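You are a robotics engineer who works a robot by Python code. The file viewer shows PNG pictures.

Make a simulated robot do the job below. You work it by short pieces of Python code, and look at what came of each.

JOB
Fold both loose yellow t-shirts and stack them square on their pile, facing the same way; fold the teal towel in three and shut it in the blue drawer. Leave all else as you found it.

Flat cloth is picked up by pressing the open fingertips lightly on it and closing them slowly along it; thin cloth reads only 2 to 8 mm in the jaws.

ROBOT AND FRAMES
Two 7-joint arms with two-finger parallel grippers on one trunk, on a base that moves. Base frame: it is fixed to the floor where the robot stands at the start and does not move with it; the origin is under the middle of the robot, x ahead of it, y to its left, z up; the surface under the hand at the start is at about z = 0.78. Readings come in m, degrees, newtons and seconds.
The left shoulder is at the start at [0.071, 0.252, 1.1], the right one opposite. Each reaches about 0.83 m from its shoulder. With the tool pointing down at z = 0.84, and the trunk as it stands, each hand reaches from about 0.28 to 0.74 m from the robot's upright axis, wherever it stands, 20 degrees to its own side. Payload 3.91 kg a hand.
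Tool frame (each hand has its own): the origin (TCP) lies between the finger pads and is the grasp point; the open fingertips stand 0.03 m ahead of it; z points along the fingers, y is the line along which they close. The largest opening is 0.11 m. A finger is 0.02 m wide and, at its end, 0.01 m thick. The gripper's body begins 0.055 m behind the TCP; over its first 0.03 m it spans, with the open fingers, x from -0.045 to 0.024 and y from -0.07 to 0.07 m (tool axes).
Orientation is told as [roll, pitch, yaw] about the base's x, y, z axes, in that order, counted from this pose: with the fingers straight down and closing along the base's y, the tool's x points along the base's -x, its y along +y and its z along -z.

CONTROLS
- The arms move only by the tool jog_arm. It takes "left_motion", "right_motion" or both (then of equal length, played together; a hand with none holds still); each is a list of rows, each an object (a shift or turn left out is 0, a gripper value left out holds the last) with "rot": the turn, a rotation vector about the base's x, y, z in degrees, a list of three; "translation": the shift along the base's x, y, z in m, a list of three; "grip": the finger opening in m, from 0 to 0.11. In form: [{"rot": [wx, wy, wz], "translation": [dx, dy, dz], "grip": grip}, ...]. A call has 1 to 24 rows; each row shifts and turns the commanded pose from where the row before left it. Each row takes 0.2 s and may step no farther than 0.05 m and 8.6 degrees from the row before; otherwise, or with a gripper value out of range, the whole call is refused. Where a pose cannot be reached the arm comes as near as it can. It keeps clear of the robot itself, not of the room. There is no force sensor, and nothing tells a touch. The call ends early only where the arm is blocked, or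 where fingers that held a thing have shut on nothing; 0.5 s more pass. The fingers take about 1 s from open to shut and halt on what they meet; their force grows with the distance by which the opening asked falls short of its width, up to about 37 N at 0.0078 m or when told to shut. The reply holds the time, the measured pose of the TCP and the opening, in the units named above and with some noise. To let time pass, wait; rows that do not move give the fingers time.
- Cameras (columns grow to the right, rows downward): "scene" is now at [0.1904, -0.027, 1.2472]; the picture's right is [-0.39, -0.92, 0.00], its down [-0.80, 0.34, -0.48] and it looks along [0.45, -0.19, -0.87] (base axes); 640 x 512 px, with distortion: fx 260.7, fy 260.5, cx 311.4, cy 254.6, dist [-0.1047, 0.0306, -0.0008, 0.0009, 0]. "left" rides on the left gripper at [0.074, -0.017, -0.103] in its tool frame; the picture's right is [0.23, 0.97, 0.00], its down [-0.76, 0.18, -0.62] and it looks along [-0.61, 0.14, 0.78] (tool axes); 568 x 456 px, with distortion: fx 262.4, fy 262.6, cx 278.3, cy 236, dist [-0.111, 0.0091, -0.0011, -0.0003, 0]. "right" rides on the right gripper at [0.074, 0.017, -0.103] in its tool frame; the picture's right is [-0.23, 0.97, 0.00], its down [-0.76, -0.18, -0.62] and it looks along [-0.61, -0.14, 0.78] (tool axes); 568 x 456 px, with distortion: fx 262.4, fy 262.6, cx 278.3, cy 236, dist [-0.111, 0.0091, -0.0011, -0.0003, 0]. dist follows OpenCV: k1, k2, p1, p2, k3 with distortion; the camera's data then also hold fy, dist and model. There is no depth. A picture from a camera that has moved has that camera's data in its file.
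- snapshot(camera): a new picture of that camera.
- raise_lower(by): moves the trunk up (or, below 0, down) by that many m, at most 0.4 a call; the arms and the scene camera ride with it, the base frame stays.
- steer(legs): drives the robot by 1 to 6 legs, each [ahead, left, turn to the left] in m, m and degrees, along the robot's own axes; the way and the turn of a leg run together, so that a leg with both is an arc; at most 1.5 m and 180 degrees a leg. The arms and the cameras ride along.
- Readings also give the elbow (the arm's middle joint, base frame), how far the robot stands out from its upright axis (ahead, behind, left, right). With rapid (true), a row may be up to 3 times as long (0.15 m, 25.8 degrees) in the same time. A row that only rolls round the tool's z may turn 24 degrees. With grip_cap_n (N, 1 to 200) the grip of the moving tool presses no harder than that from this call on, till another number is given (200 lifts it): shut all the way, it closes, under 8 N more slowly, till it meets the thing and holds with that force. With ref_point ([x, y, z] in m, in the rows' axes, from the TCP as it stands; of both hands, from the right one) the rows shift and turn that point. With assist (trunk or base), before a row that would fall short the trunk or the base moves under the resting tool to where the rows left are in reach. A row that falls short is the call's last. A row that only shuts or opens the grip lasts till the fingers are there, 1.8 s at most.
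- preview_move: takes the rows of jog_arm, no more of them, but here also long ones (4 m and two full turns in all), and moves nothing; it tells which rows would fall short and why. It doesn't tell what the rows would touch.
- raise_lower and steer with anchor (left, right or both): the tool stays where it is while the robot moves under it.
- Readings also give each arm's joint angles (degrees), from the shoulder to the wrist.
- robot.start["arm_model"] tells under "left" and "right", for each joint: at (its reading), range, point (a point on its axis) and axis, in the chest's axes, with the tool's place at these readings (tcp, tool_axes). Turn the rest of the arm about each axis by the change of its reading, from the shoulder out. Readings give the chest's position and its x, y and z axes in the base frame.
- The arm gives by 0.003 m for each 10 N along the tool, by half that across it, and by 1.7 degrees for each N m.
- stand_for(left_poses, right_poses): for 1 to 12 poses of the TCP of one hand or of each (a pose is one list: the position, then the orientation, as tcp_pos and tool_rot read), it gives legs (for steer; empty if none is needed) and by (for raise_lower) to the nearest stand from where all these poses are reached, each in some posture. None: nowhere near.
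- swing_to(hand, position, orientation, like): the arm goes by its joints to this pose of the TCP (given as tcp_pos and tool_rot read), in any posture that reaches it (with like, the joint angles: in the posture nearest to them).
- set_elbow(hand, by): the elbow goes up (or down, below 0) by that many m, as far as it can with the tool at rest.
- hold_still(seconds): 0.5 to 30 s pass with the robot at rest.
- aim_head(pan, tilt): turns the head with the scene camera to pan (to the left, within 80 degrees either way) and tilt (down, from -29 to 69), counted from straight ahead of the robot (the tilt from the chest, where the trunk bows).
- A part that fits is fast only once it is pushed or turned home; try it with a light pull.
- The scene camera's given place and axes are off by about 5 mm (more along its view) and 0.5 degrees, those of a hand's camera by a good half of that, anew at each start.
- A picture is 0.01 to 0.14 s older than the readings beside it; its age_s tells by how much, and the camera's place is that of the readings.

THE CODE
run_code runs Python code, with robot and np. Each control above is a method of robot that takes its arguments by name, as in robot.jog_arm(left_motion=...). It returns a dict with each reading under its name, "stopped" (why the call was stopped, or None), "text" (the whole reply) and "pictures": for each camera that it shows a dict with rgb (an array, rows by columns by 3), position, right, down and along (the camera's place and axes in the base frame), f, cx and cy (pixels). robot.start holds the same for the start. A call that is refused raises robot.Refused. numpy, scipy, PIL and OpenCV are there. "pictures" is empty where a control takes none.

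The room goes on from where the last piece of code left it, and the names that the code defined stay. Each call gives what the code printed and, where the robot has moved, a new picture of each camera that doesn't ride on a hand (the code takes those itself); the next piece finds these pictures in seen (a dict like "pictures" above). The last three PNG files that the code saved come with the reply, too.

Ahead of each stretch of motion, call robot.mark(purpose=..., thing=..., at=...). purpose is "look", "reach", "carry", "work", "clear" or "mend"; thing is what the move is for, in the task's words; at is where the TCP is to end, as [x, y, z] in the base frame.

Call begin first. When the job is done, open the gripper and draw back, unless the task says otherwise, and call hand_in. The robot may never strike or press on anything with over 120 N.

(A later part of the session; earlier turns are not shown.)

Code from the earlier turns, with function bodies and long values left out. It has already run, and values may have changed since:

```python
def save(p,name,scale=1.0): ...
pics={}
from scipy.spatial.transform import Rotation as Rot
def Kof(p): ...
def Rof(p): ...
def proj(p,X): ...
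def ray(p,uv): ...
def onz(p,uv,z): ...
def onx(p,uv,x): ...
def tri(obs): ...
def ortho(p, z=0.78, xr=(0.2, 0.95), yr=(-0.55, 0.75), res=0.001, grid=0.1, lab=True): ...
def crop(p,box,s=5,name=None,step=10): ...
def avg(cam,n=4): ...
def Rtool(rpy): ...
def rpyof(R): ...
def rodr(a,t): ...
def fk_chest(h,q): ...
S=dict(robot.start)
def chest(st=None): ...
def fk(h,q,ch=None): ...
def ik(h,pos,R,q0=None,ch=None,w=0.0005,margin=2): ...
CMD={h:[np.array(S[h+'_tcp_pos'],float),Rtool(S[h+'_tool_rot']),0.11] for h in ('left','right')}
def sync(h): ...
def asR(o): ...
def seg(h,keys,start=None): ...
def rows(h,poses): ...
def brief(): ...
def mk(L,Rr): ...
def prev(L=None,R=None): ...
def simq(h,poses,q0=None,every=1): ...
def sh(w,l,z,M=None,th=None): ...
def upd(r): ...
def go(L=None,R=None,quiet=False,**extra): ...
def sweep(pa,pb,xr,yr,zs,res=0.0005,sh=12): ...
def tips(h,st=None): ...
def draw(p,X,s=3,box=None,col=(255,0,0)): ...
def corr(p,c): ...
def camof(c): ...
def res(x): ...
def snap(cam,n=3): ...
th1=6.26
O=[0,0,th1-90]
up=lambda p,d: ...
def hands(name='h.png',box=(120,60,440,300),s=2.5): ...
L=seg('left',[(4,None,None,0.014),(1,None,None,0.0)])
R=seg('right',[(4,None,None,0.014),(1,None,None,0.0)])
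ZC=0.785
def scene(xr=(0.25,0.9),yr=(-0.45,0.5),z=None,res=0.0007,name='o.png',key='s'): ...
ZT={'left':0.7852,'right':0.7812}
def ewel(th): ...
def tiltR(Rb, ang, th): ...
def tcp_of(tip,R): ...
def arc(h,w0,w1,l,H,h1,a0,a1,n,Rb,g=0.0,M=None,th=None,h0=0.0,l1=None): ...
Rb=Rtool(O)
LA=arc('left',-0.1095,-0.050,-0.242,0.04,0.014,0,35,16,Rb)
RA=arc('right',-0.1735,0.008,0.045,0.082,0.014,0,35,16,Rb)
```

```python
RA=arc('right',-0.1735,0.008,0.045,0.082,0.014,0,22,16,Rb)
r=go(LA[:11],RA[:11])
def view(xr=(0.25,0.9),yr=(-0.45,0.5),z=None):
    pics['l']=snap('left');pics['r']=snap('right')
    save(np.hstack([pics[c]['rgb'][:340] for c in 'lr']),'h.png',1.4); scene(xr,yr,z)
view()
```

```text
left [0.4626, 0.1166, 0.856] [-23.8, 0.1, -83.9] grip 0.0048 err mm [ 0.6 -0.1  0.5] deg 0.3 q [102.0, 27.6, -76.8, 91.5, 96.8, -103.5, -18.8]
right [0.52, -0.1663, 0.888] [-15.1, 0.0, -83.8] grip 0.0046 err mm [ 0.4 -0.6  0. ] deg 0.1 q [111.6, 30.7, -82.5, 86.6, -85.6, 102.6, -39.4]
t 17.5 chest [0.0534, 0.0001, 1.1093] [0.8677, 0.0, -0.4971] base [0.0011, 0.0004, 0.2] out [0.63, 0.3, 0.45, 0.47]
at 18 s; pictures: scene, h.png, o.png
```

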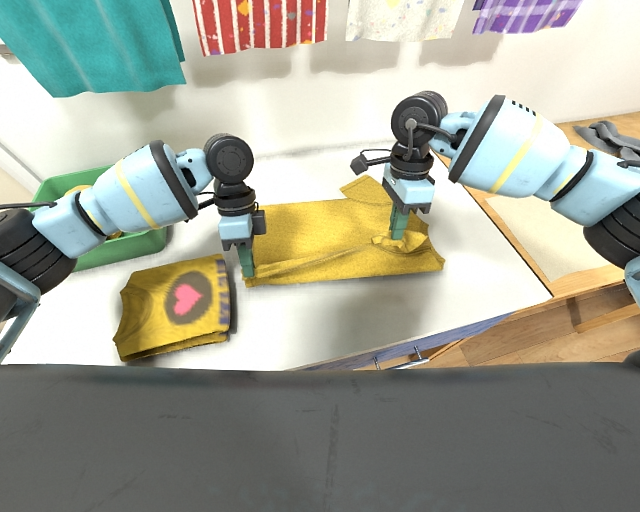

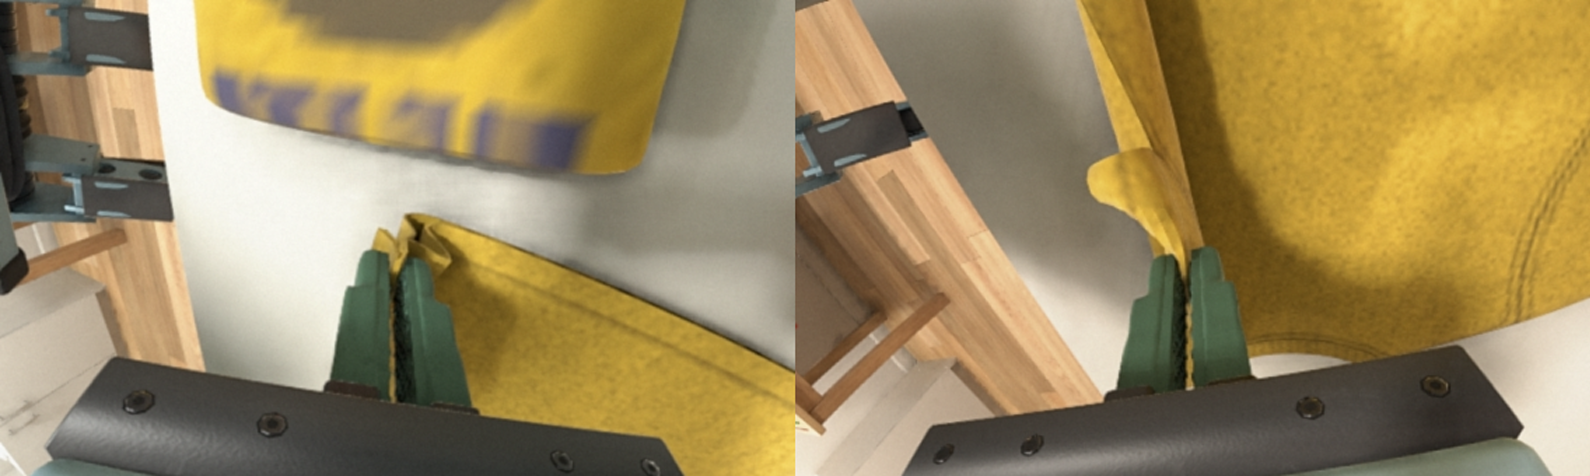

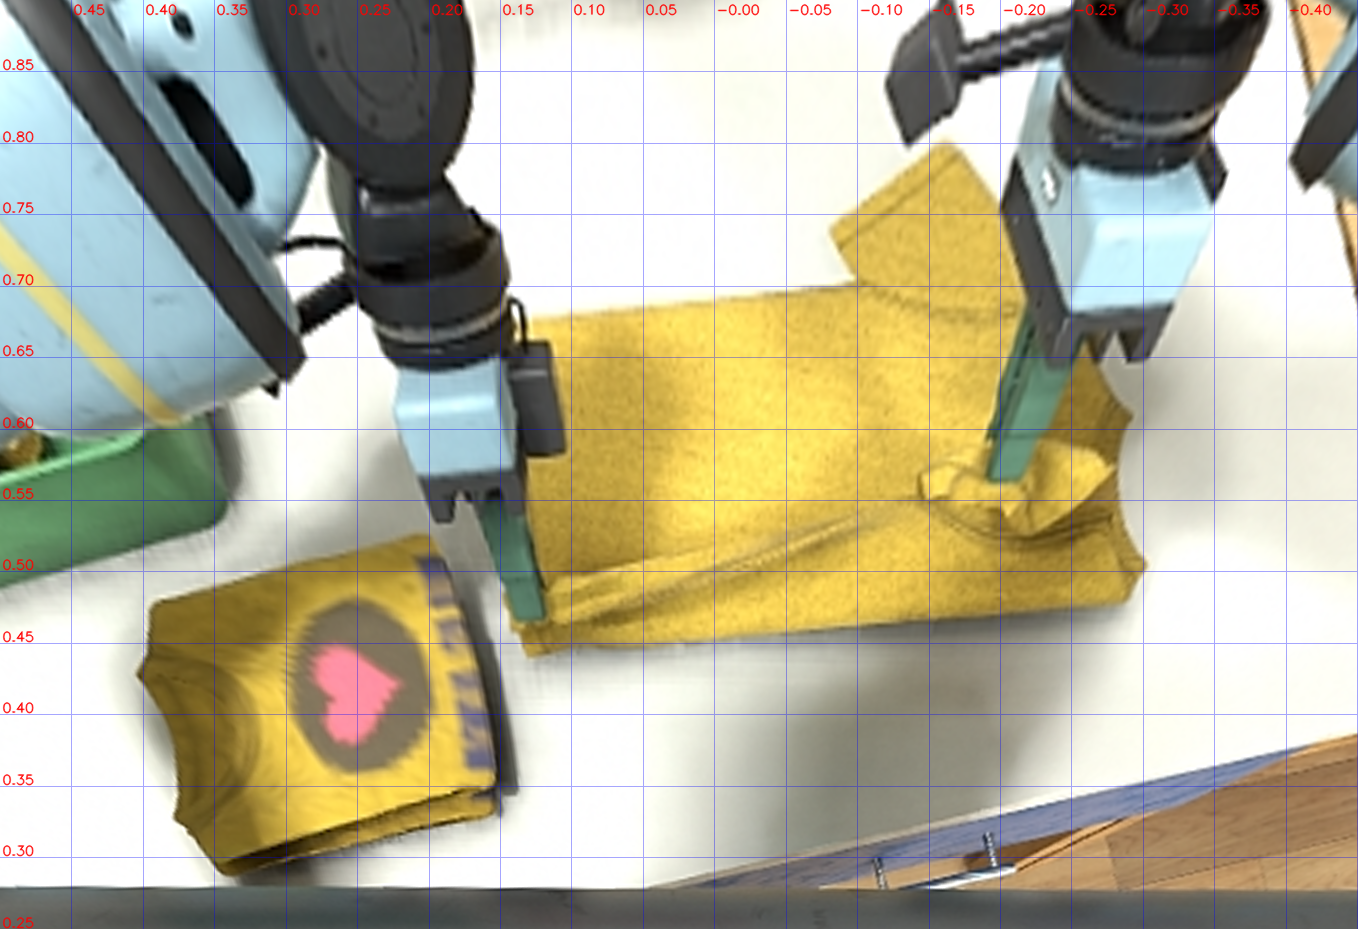

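```python
pics['pile1']=pics['s']
LA=arc('left',-0.1095,-0.055,-0.242,0.04,0.014,0,35,16,Rb)
RA=arc('right',-0.1735,0.004,0.045,0.082,0.014,0,22,16,Rb)
r=go(LA[11:],RA[11:])
view()
```

```text
left [0.476, 0.1174, 0.8238] [-35.1, -0.1, -83.8] grip 0.0048 err mm [ 0.9 -0.7  0. ] deg 0.2 q [101.7, 22.9, -82.2, 75.8, 104.3, -104.5, -28.5]
right [0.5591, -0.1608, 0.8222] [-22.2, 0.0, -83.8] grip 0.0046 err mm [-0.1  0.6 -0.8] deg 0.2 q [107.2, 20.2, -85.7, 62.8, -87.1, 102.3, -52.7]
t 19.4 chest [0.0533, 0.0002, 1.1103] [0.8684, -0.0001, -0.4958] base [0.0011, 0.0004, 0.2] out [0.69, 0.3, 0.43, 0.41]
at 19 s; pictures: scene, h.png, o.png
```

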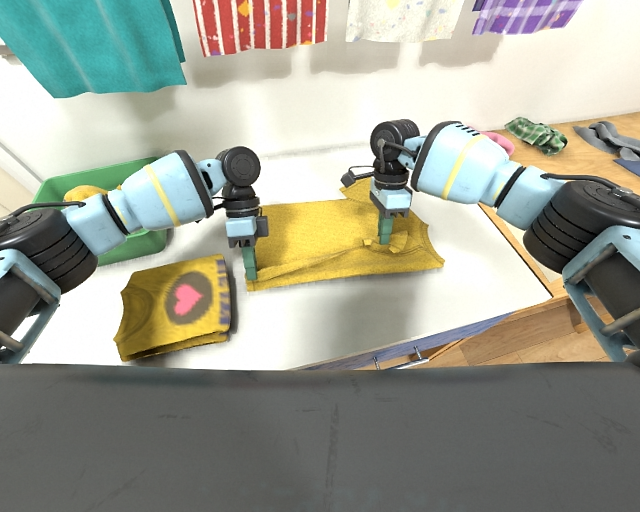

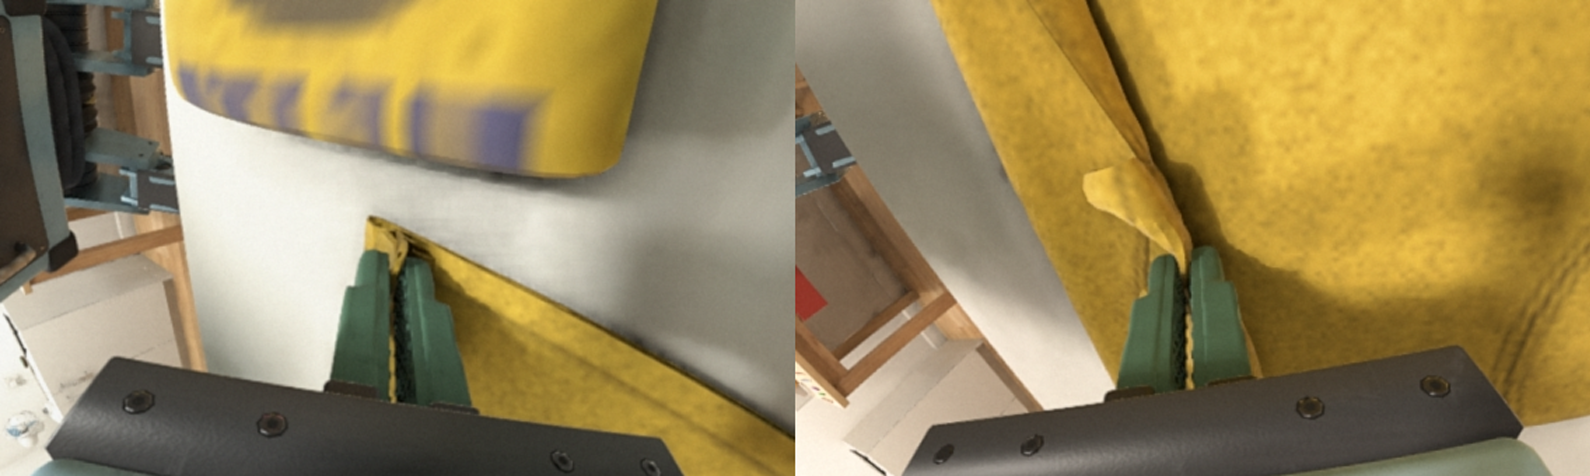

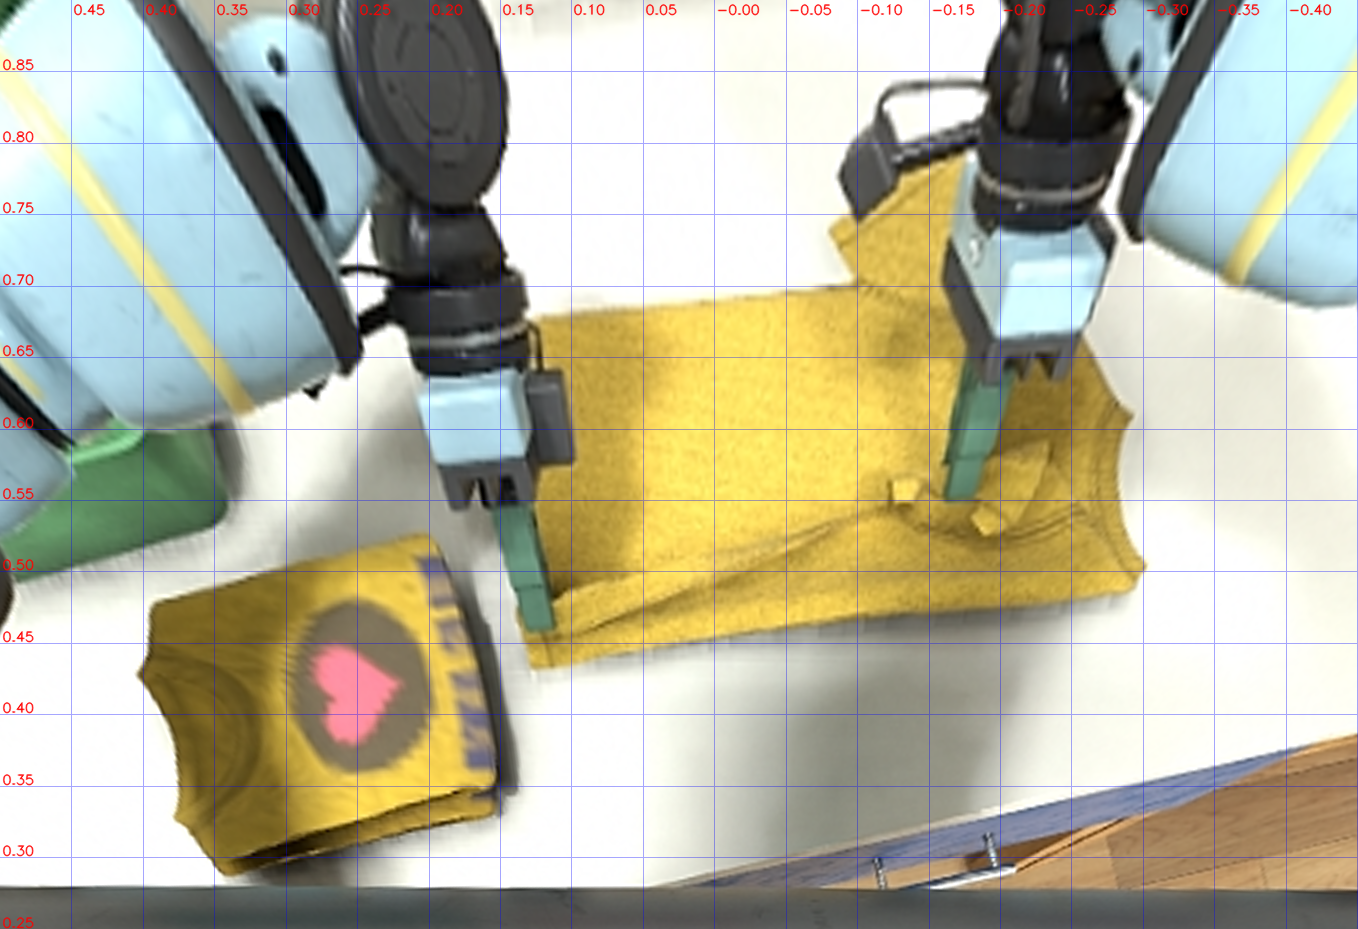

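```python
def pose(h,w,l,hh,a,Rb_=None,M=None,th=None):
    th=th1 if th is None else th
    R=tiltR(Rb if Rb_ is None else Rb_,a,th); return tcp_of(sh(w,l,ZT[h]+hh,M,th),R),R
robot.mark(purpose="clear",thing="near flap of the yellow t-shirt",at=list(pose('left',0.02,-0.242,0.07,0)[0]))
L=seg('left',[(4,*pose('left',-0.043,-0.242,0.011,5),0.03),(4,*pose('left',0.015,-0.242,0.010,0),None),(3,*pose('left',0.06,-0.242,0.06,0),0.034)])
R=seg('right',[(4,*pose('right',0.014,0.045,0.011,3),0.03),(4,*pose('right',0.075,0.045,0.010,0),None),(3,*pose('right',0.11,0.045,0.06,0),0.034)])
prev(L,R)
r=go(L,R)
view()
```

```text
preview: every row is in reach
left [0.5739, 0.1284, 0.8755] [0.2, -0.2, -83.6] grip 0.0338 err mm [ 1.5 -0.4  0.3] deg 0.3 q [110.5, 25.7, -82.0, 83.2, 81.2, -92.7, -26.8]
right [0.6537, -0.1511, 0.8715] [-0.1, 0.0, -84.0] grip 0.0326 err mm [ 0.3 -0.1  0.3] deg 0.3 q [112.9, 16.9, -83.5, 56.0, -97.8, 90.1, -57.3]
t 22.1 chest [0.0534, -0.0, 1.1104] [0.8684, 0.0, -0.4958] base [0.0011, 0.0004, 0.2] out [0.72, 0.3, 0.44, 0.4]
at 22 s; pictures: scene, h.png, o.png
```

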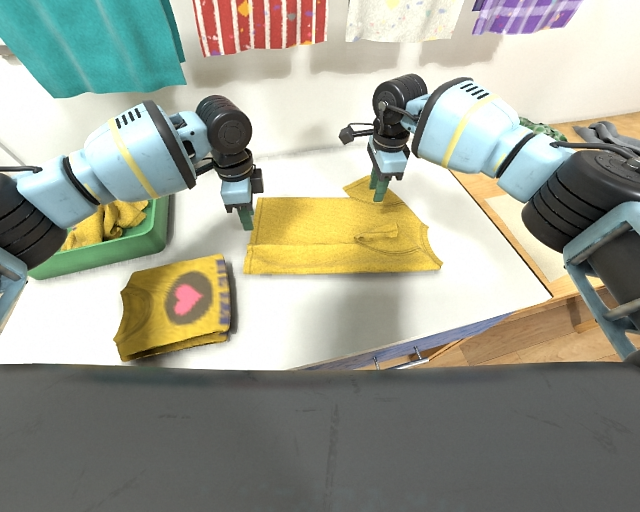

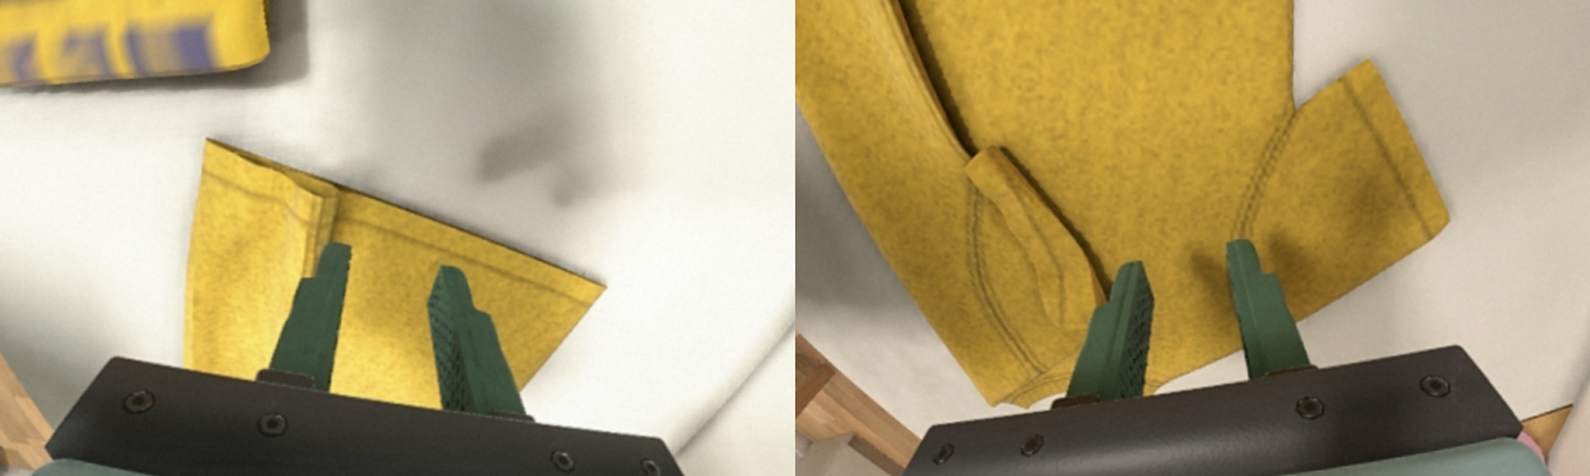

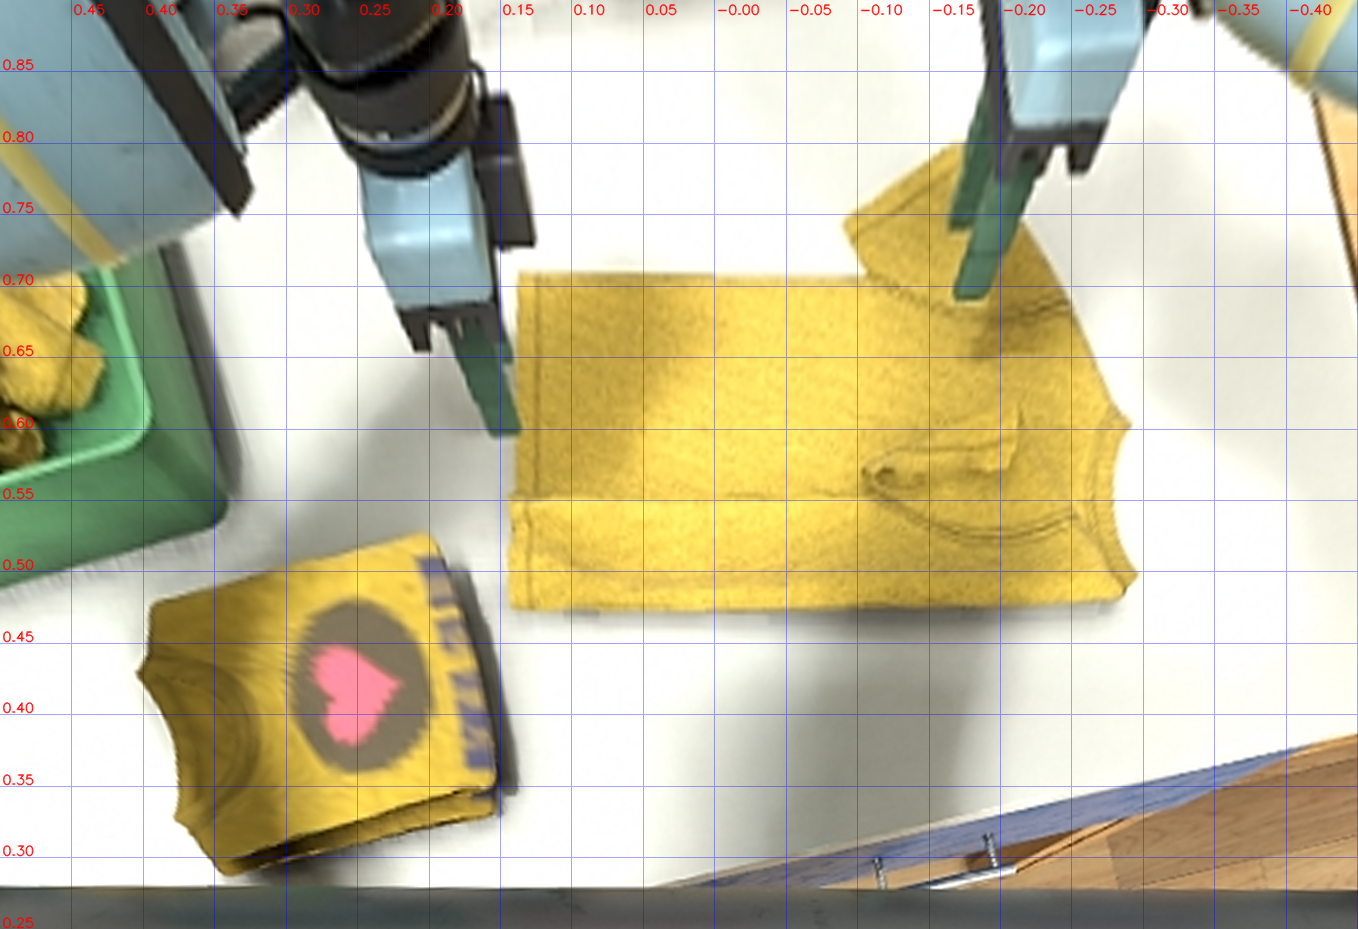

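```python
def px(c,uv,z=None): return onz(pics[c],uv,z or ZC)[0].round(4)
print('far hem',px('l',(606/1.4,287/1.4)),'near fold hem',px('l',(205/1.4,138/1.4),0.788))
for n,uv in (('cuff in',(1368,59)),('cuff out',(1449,220)),('pit',(1295,110))): print(n,px('r',((uv[0]-795)/1.4,uv[1]/1.4),0.7815))
a=ortho(pics['l'],ZC,(0.45,0.85),(-0.05,0.25),0.0005,0.05);b=ortho(pics['r'],0.7815,(0.45,0.85),(-0.32,-0.02),0.0005,0.05)
save(np.hstack([a,b]),'o.png',1.2)
M1=np.array([0.544,-0.108]);th1=-0.5
Rb=Rtool([0,0,th1-90]); Rb180=Rtool([0,0,th1-180])
for t in (-20,-25,-30,-35):
    p,Rr=pose('right',0.222,0.052,0.004,t,Rb180); q,e,a_=ik('right',p,Rr,[112,17,-83,56,-98,90,30]); print(t,p.round(3),q.round(0),e)
p,Rr=pose('left',0.14,-0.229,0.0,0,Rb); print(p,ik('left',p,Rr))
```

```text
far hem [0.7162 0.1342 0.785 ] near fold hem [0.4763 0.1401 0.788 ]
cuff in [ 0.7421 -0.0847  0.7815]
cuff out [ 0.8009 -0.1659  0.7815]
pit [ 0.7095 -0.104   0.7815]
-20 [ 0.755 -0.162  0.813] [ 109.    5.  -86.   28. -107.   64.   26.] 1.3222016440825074e-05
-25 [ 0.753 -0.162  0.812] [ 108.   12.  -87.   42. -113.   61.   36.] 3.3624357261550405e-06
-30 [ 0.751 -0.162  0.811] [ 106.   15.  -87.   50. -120.   58.   43.] 1.589192338469547e-06
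-35 [ 0.748 -0.162  0.81 ] [ 104.   18.  -86.   57. -128.   56.   49.] 2.391930421266874e-06
[0.68599305 0.11976957 0.8152    ] (array([109.46683505,   0.8106416 , -83.63750654,  26.83568261,
        79.83034191, -83.63379777, -64.48664382]), np.float64(3.430359809972998e-05), np.float64(0.009067710376207247))
at 22 s; pictures: o.png
```

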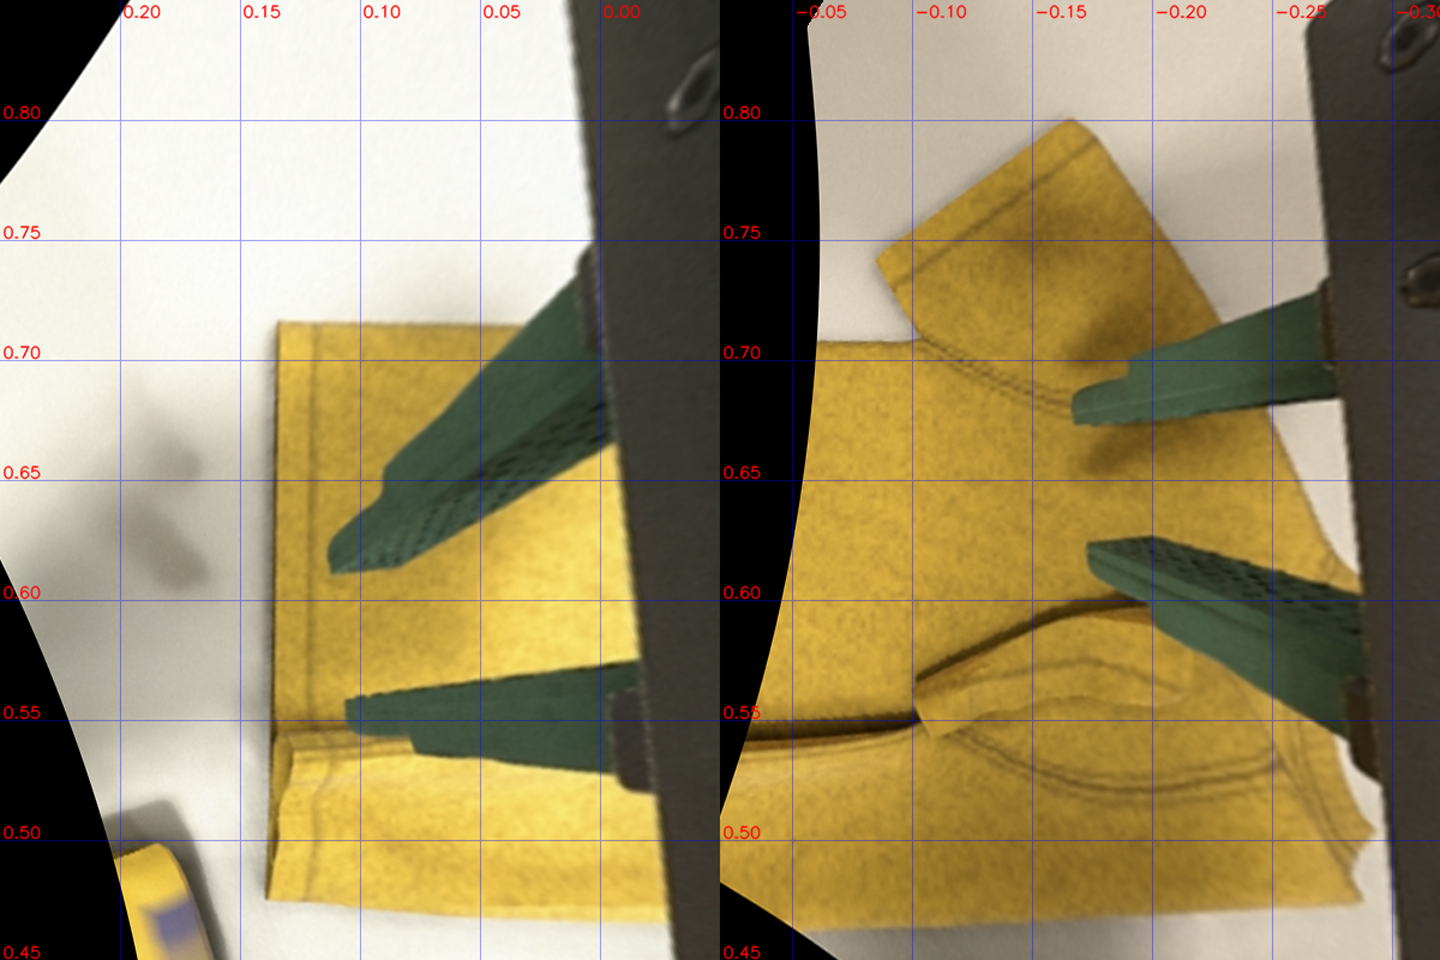

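```python
def tip2tcp(tip,R): return tcp_of(tip,R),R
def touch(want=0.0025,hs=('left','right'),maxit=3,lo=0.0012):
    for it in range(maxit):
        mv={}
        for h in hs:
            e=S[h+'_tcp_pos'][2]-CMD[h][0][2]
            if e<lo: mv[h]=seg(h,[(2,up(CMD[h][0],-(want+0.0005-max(e,0))),None,None)])
        if not mv: break
        go(mv.get('left'),mv.get('right'),quiet=True)
    brief()
Rl=Rb; Rr=tiltR(Rb180,-25,th1)
tl_=np.array([0.689,0.117,ZT['left']-0.002]); tr_=np.array([0.766,-0.158,ZT['right']+0.004-0.002])
L=seg('left',[(13,tcp_of(up(tl_,0.022),Rl),Rl,0.036),(2,tcp_of(up(tl_,0.006),Rl),None,None),(2,tcp_of(tl_,Rl),None,None)])
R=seg('right',[(13,tcp_of(up(tr_,0.022),Rr),Rr,0.04),(2,tcp_of(up(tr_,0.006),Rr),None,None),(2,tcp_of(tr_,Rr),None,None)])
r=prev(L,R)
if 'every row' in r['text']:
    robot.mark(purpose="reach",thing="far hem corner and far sleeve of the yellow t-shirt",at=list(L[-1][0]))
    go(L,R); touch(); hands()
```

```text
preview: every row is in reach
left [0.6904, 0.1164, 0.8161] [0.0, -0.2, -90.5] grip 0.0338 err mm [ 1.4 -0.6  2.9] deg 0.2 q [109.9, -3.1, -82.5, 19.0, 79.4, -83.3, -68.4]
right [0.754, -0.158, 0.8101] [-0.1, 24.9, 179.7] grip 0.0386 err mm [ 0.7 -0.1 -0.3] deg 0.3 q [105.7, 10.3, -80.7, 40.2, -117.6, 62.4, 33.8]
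t 26.5 chest [0.0532, -0.0, 1.1098] [0.8682, 0.0001, -0.4962] base [0.0011, 0.0004, 0.2] out [0.8, 0.3, 0.31, 0.36]
left [0.6905, 0.1166, 0.816] [0.0, -0.2, -90.6] grip 0.0338 err mm [ 1.5 -0.4  2.8] deg 0.2 q [110.0, -3.7, -82.4, 17.7, 79.4, -83.1, -69.3]
right [0.7542, -0.1579, 0.8088] [-0.1, 25.0, 179.7] grip 0.0386 err mm [ 0.9 -0.   1.4] deg 0.3 q [105.5, 10.1, -80.7, 39.6, -117.6, 62.0, 33.5]
t 27.5 chest [0.0528, -0.0, 1.1098] [0.8684, 0.0, -0.4959] base [0.0011, 0.0004, 0.2] out [0.8, 0.3, 0.31, 0.36]
at 28 s; pictures: scene, h.png
```

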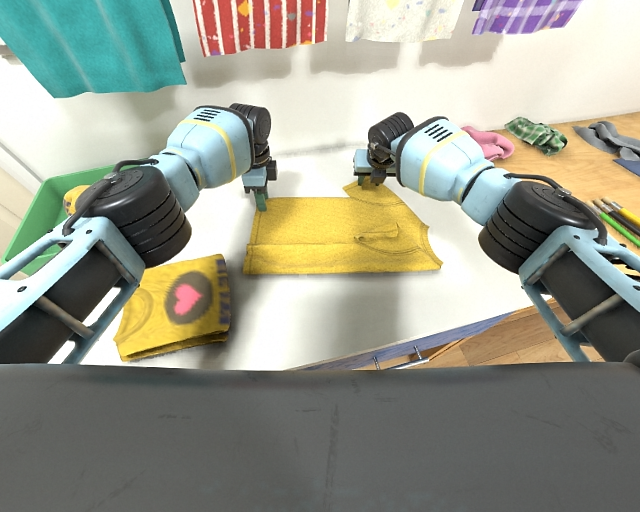

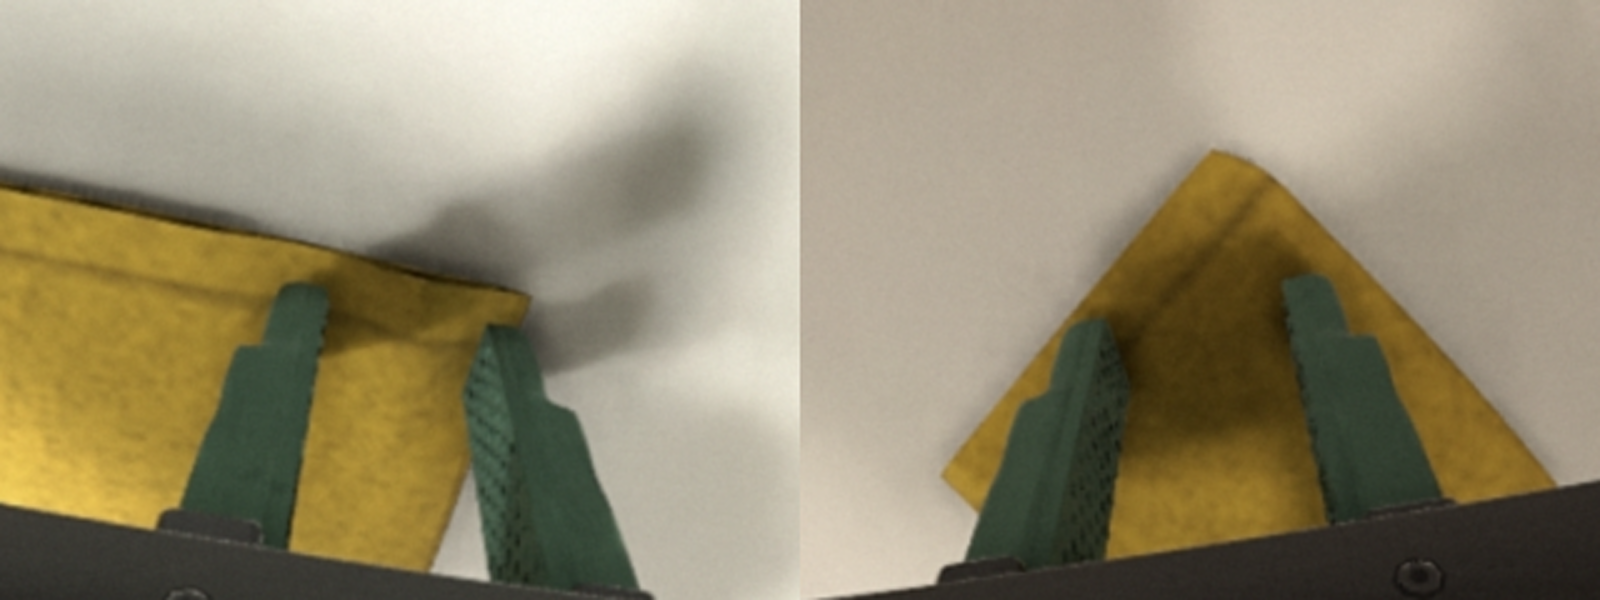

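```python
robot.mark(purpose="work",thing="fold the far side of the yellow t-shirt",at=[0.59,0.117,0.825])
c=CMD['left'][0]
L=seg('left',[(6,c+[-0.0105,0,0],None,0.013),(1,c+[-0.014,0,0],None,0.0),(2,None,None,None)])
R=seg('right',[(6,up(CMD['right'][0],-0.0008),None,0.013),(1,None,None,0.0),(2,None,None,None)])
go(L,R); view()
```

```text
left [0.6768, 0.1161, 0.8164] [0.1, 0.1, -90.6] grip 0.0036 err mm [ 1.8 -0.9  3.2] deg 0.2 q [108.8, 4.2, -82.7, 35.2, 78.3, -84.7, -59.8]
right [0.754, -0.1576, 0.8087] [-0.3, 25.3, 179.4] grip 0.0043 err mm [0.7 0.3 2.1] deg 0.4 q [105.4, 10.4, -80.8, 40.4, -117.9, 61.9, 34.4]
t 29.4 chest [0.0529, -0.0001, 1.1098] [0.8683, 0.0, -0.496] base [0.0011, 0.0004, 0.2] out [0.8, 0.3, 0.32, 0.36]
at 29 s; pictures: scene, h.png, o.png
```

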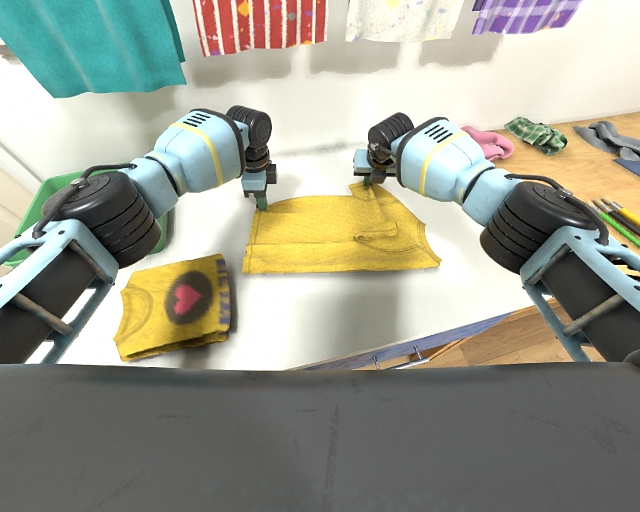

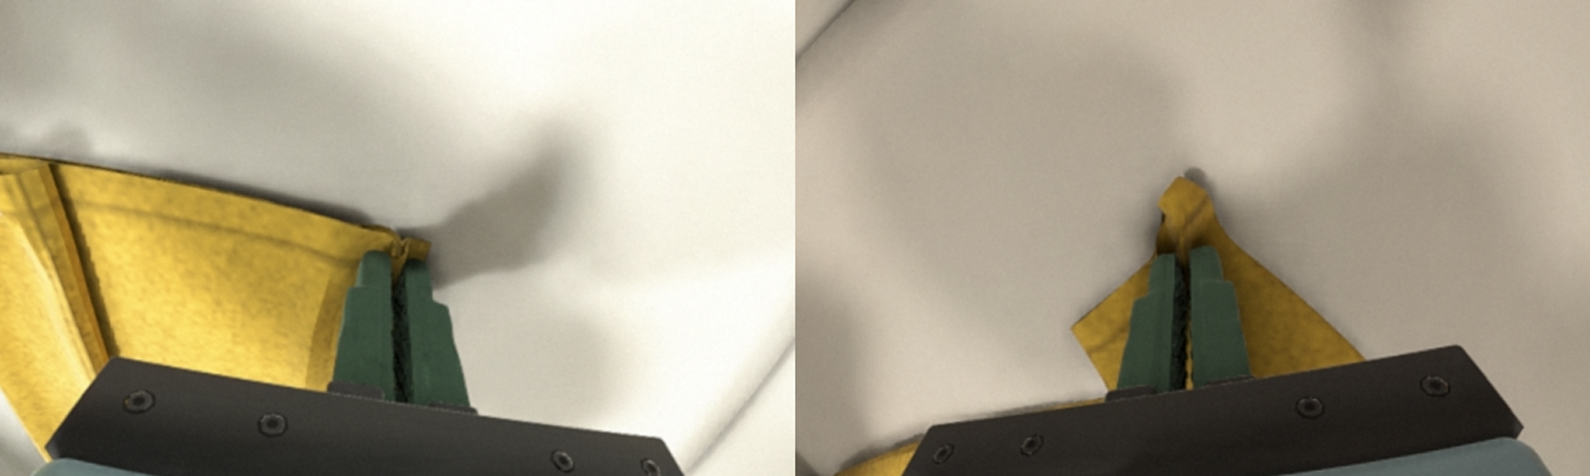

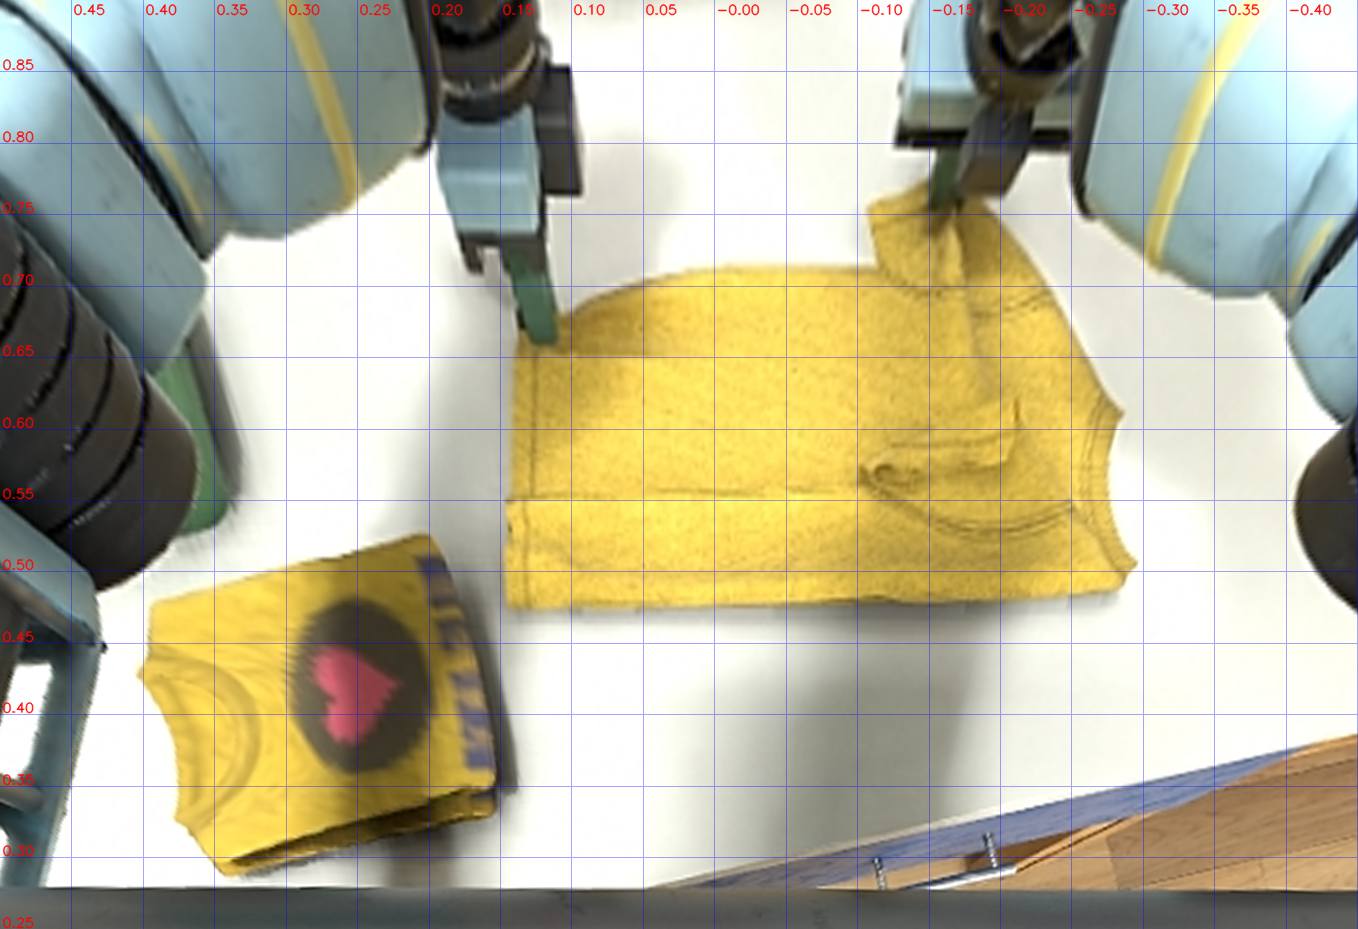

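```python
wl=0.675-M1[0]; ll=-(0.117-M1[1])+ -0.001
print(sh(wl,ll,0))
LA=arc('left',wl+0.002,0.603-M1[0],-0.2262,0.042,0.014,0,-35,18,Rb)
RA=arc('right',0.766-M1[0],0.532-M1[0],0.048,0.10,0.022,-25,-45,18,Rb180,h0=0.003)
print(LA[0][0],RA[0][0],CMD['left'][0],CMD['right'][0])
r=prev(LA,RA)
if 'every row' in r['text']:
    go(LA,RA); view()
```

```text
[0.67696721 0.11684822 0.        ]
[0.67738891 0.11704455 0.82325373] [ 0.75059235 -0.15780473  0.82955864] [0.675  0.117  0.8132] [ 0.75332193 -0.15788936  0.80658923]
preview: every row is in reach
left [0.5885, 0.1167, 0.8242] [35.0, 0.1, -90.5] grip 0.0036 err mm [ 0.7 -1.1  0.4] deg 0.1 q [106.1, 31.2, -93.5, 102.7, 41.5, -73.8, -10.3]
right [0.5117, -0.156, 0.8245] [0.0, 44.9, 179.8] grip 0.0041 err mm [ 1.3 -0.3  0.1] deg 0.3 q [97.3, 42.6, -92.5, 124.7, -158.8, 82.1, 89.0]
t 33.5 chest [0.0534, -0.0001, 1.1099] [0.8681, 0.0001, -0.4963] base [0.0011, 0.0004, 0.2] out [0.62, 0.3, 0.46, 0.52]
at 34 s; pictures: scene, h.png, o.png
```

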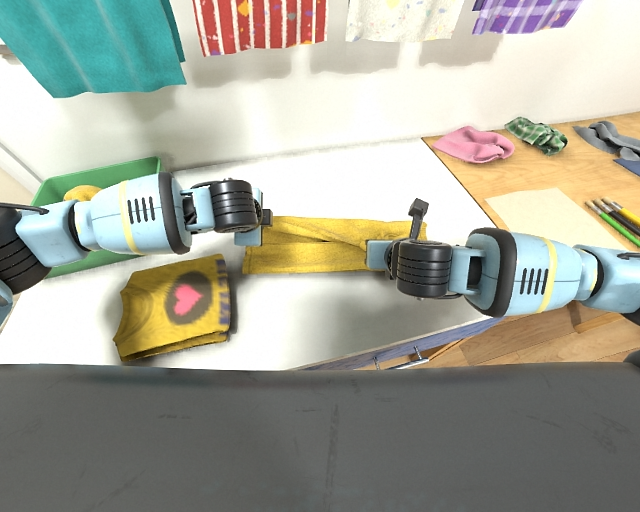

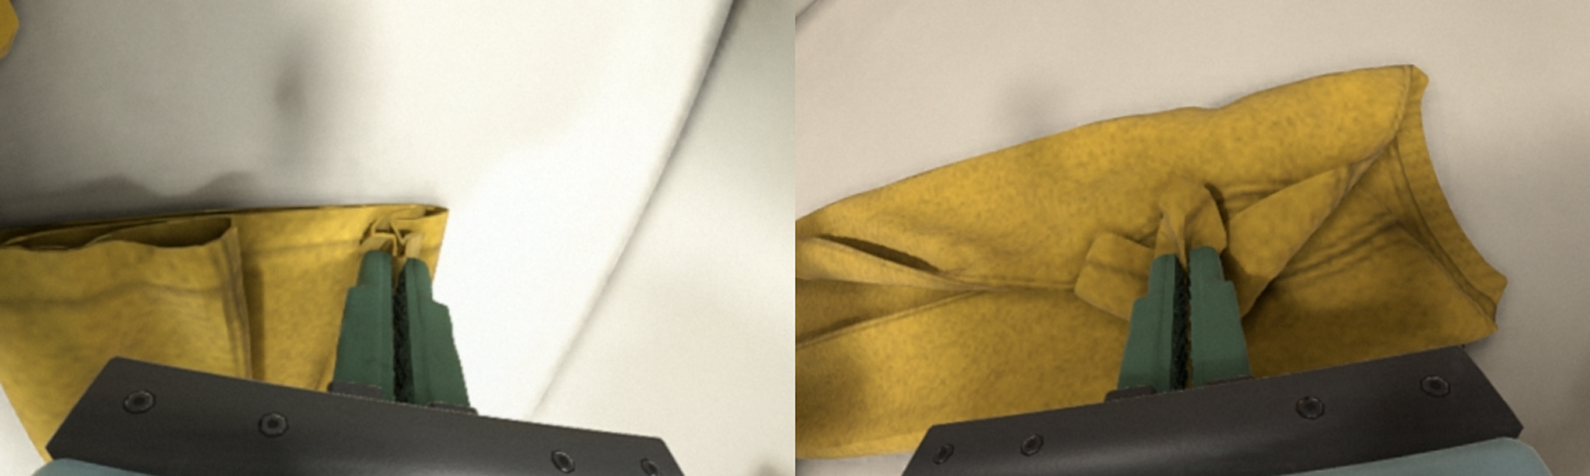

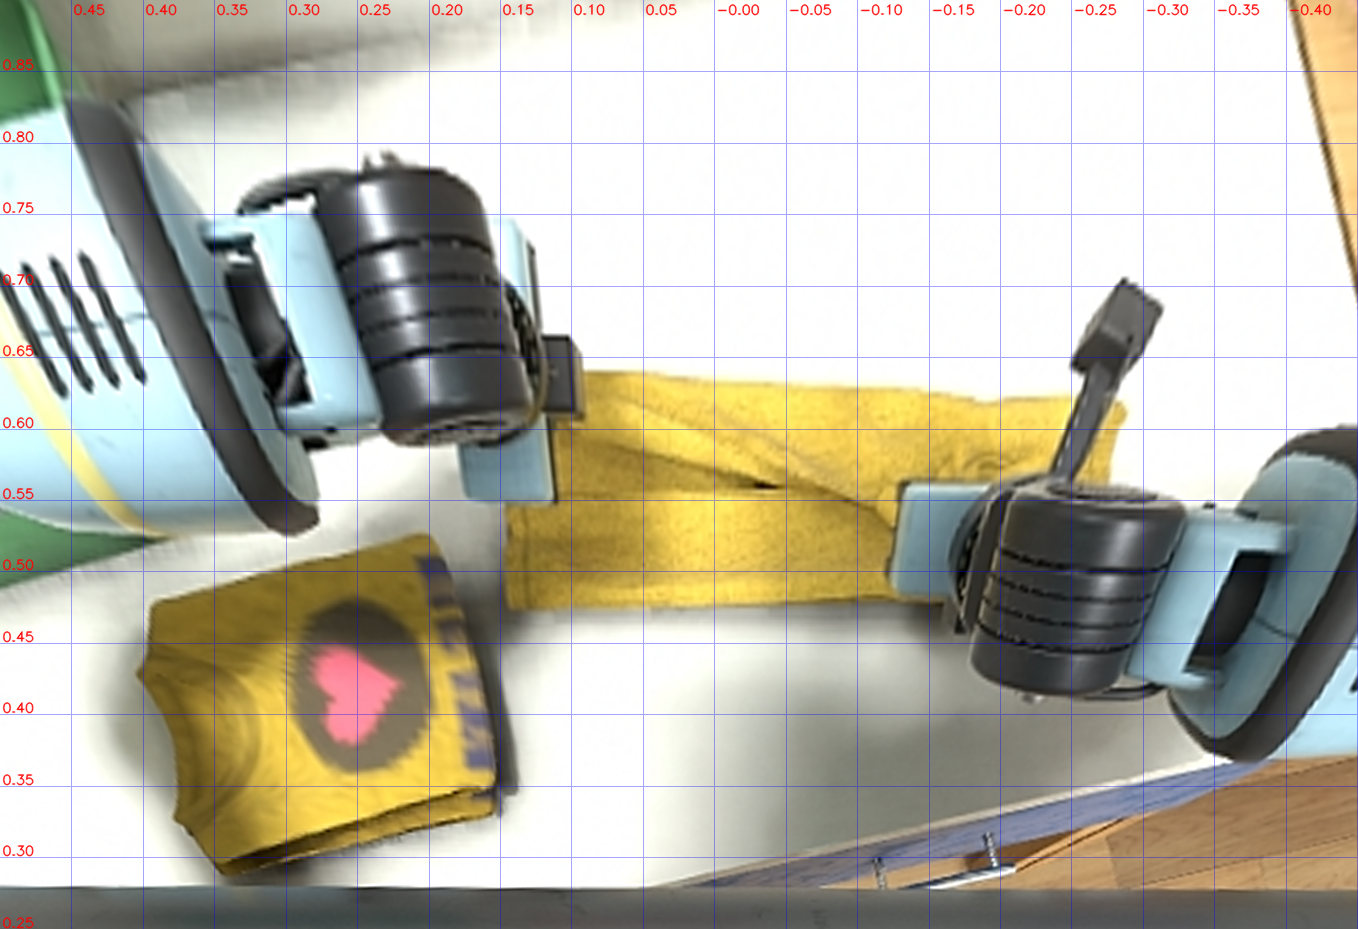

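```python
def rp(x,hh,a): 
    Rr=tiltR(Rb180,a,th1); return tcp_of([x,-0.156,ZT['right']+hh],Rr),Rr
R=seg('right',[(3,*rp(0.56,0.06,-42),None),(3,*rp(0.602,0.078,-40),None),(2,*rp(0.607,0.058,-40),None),(2,*rp(0.59,0.035,-42),None),(3,*rp(0.566,0.02,-45),None)])
go(None,R); view()
```

```text
left [0.5886, 0.1168, 0.8243] [34.9, 0.1, -90.5] grip 0.0036 err mm [ 0.8 -1.   0.5] deg 0.1 q [106.1, 31.2, -93.5, 102.7, 41.6, -73.8, -10.4]
right [0.5459, -0.1557, 0.8224] [-0.3, 44.8, 179.2] grip 0.0041 err mm [ 1.1  0.1 -0. ] deg 0.3 q [98.1, 40.9, -91.2, 117.8, -156.8, 77.9, 86.3]
t 36.5 chest [0.0534, -0.0, 1.11] [0.8682, 0.0, -0.4962] base [0.0011, 0.0004, 0.2] out [0.62, 0.3, 0.46, 0.51]
at 37 s; pictures: scene, h.png, o.png
```

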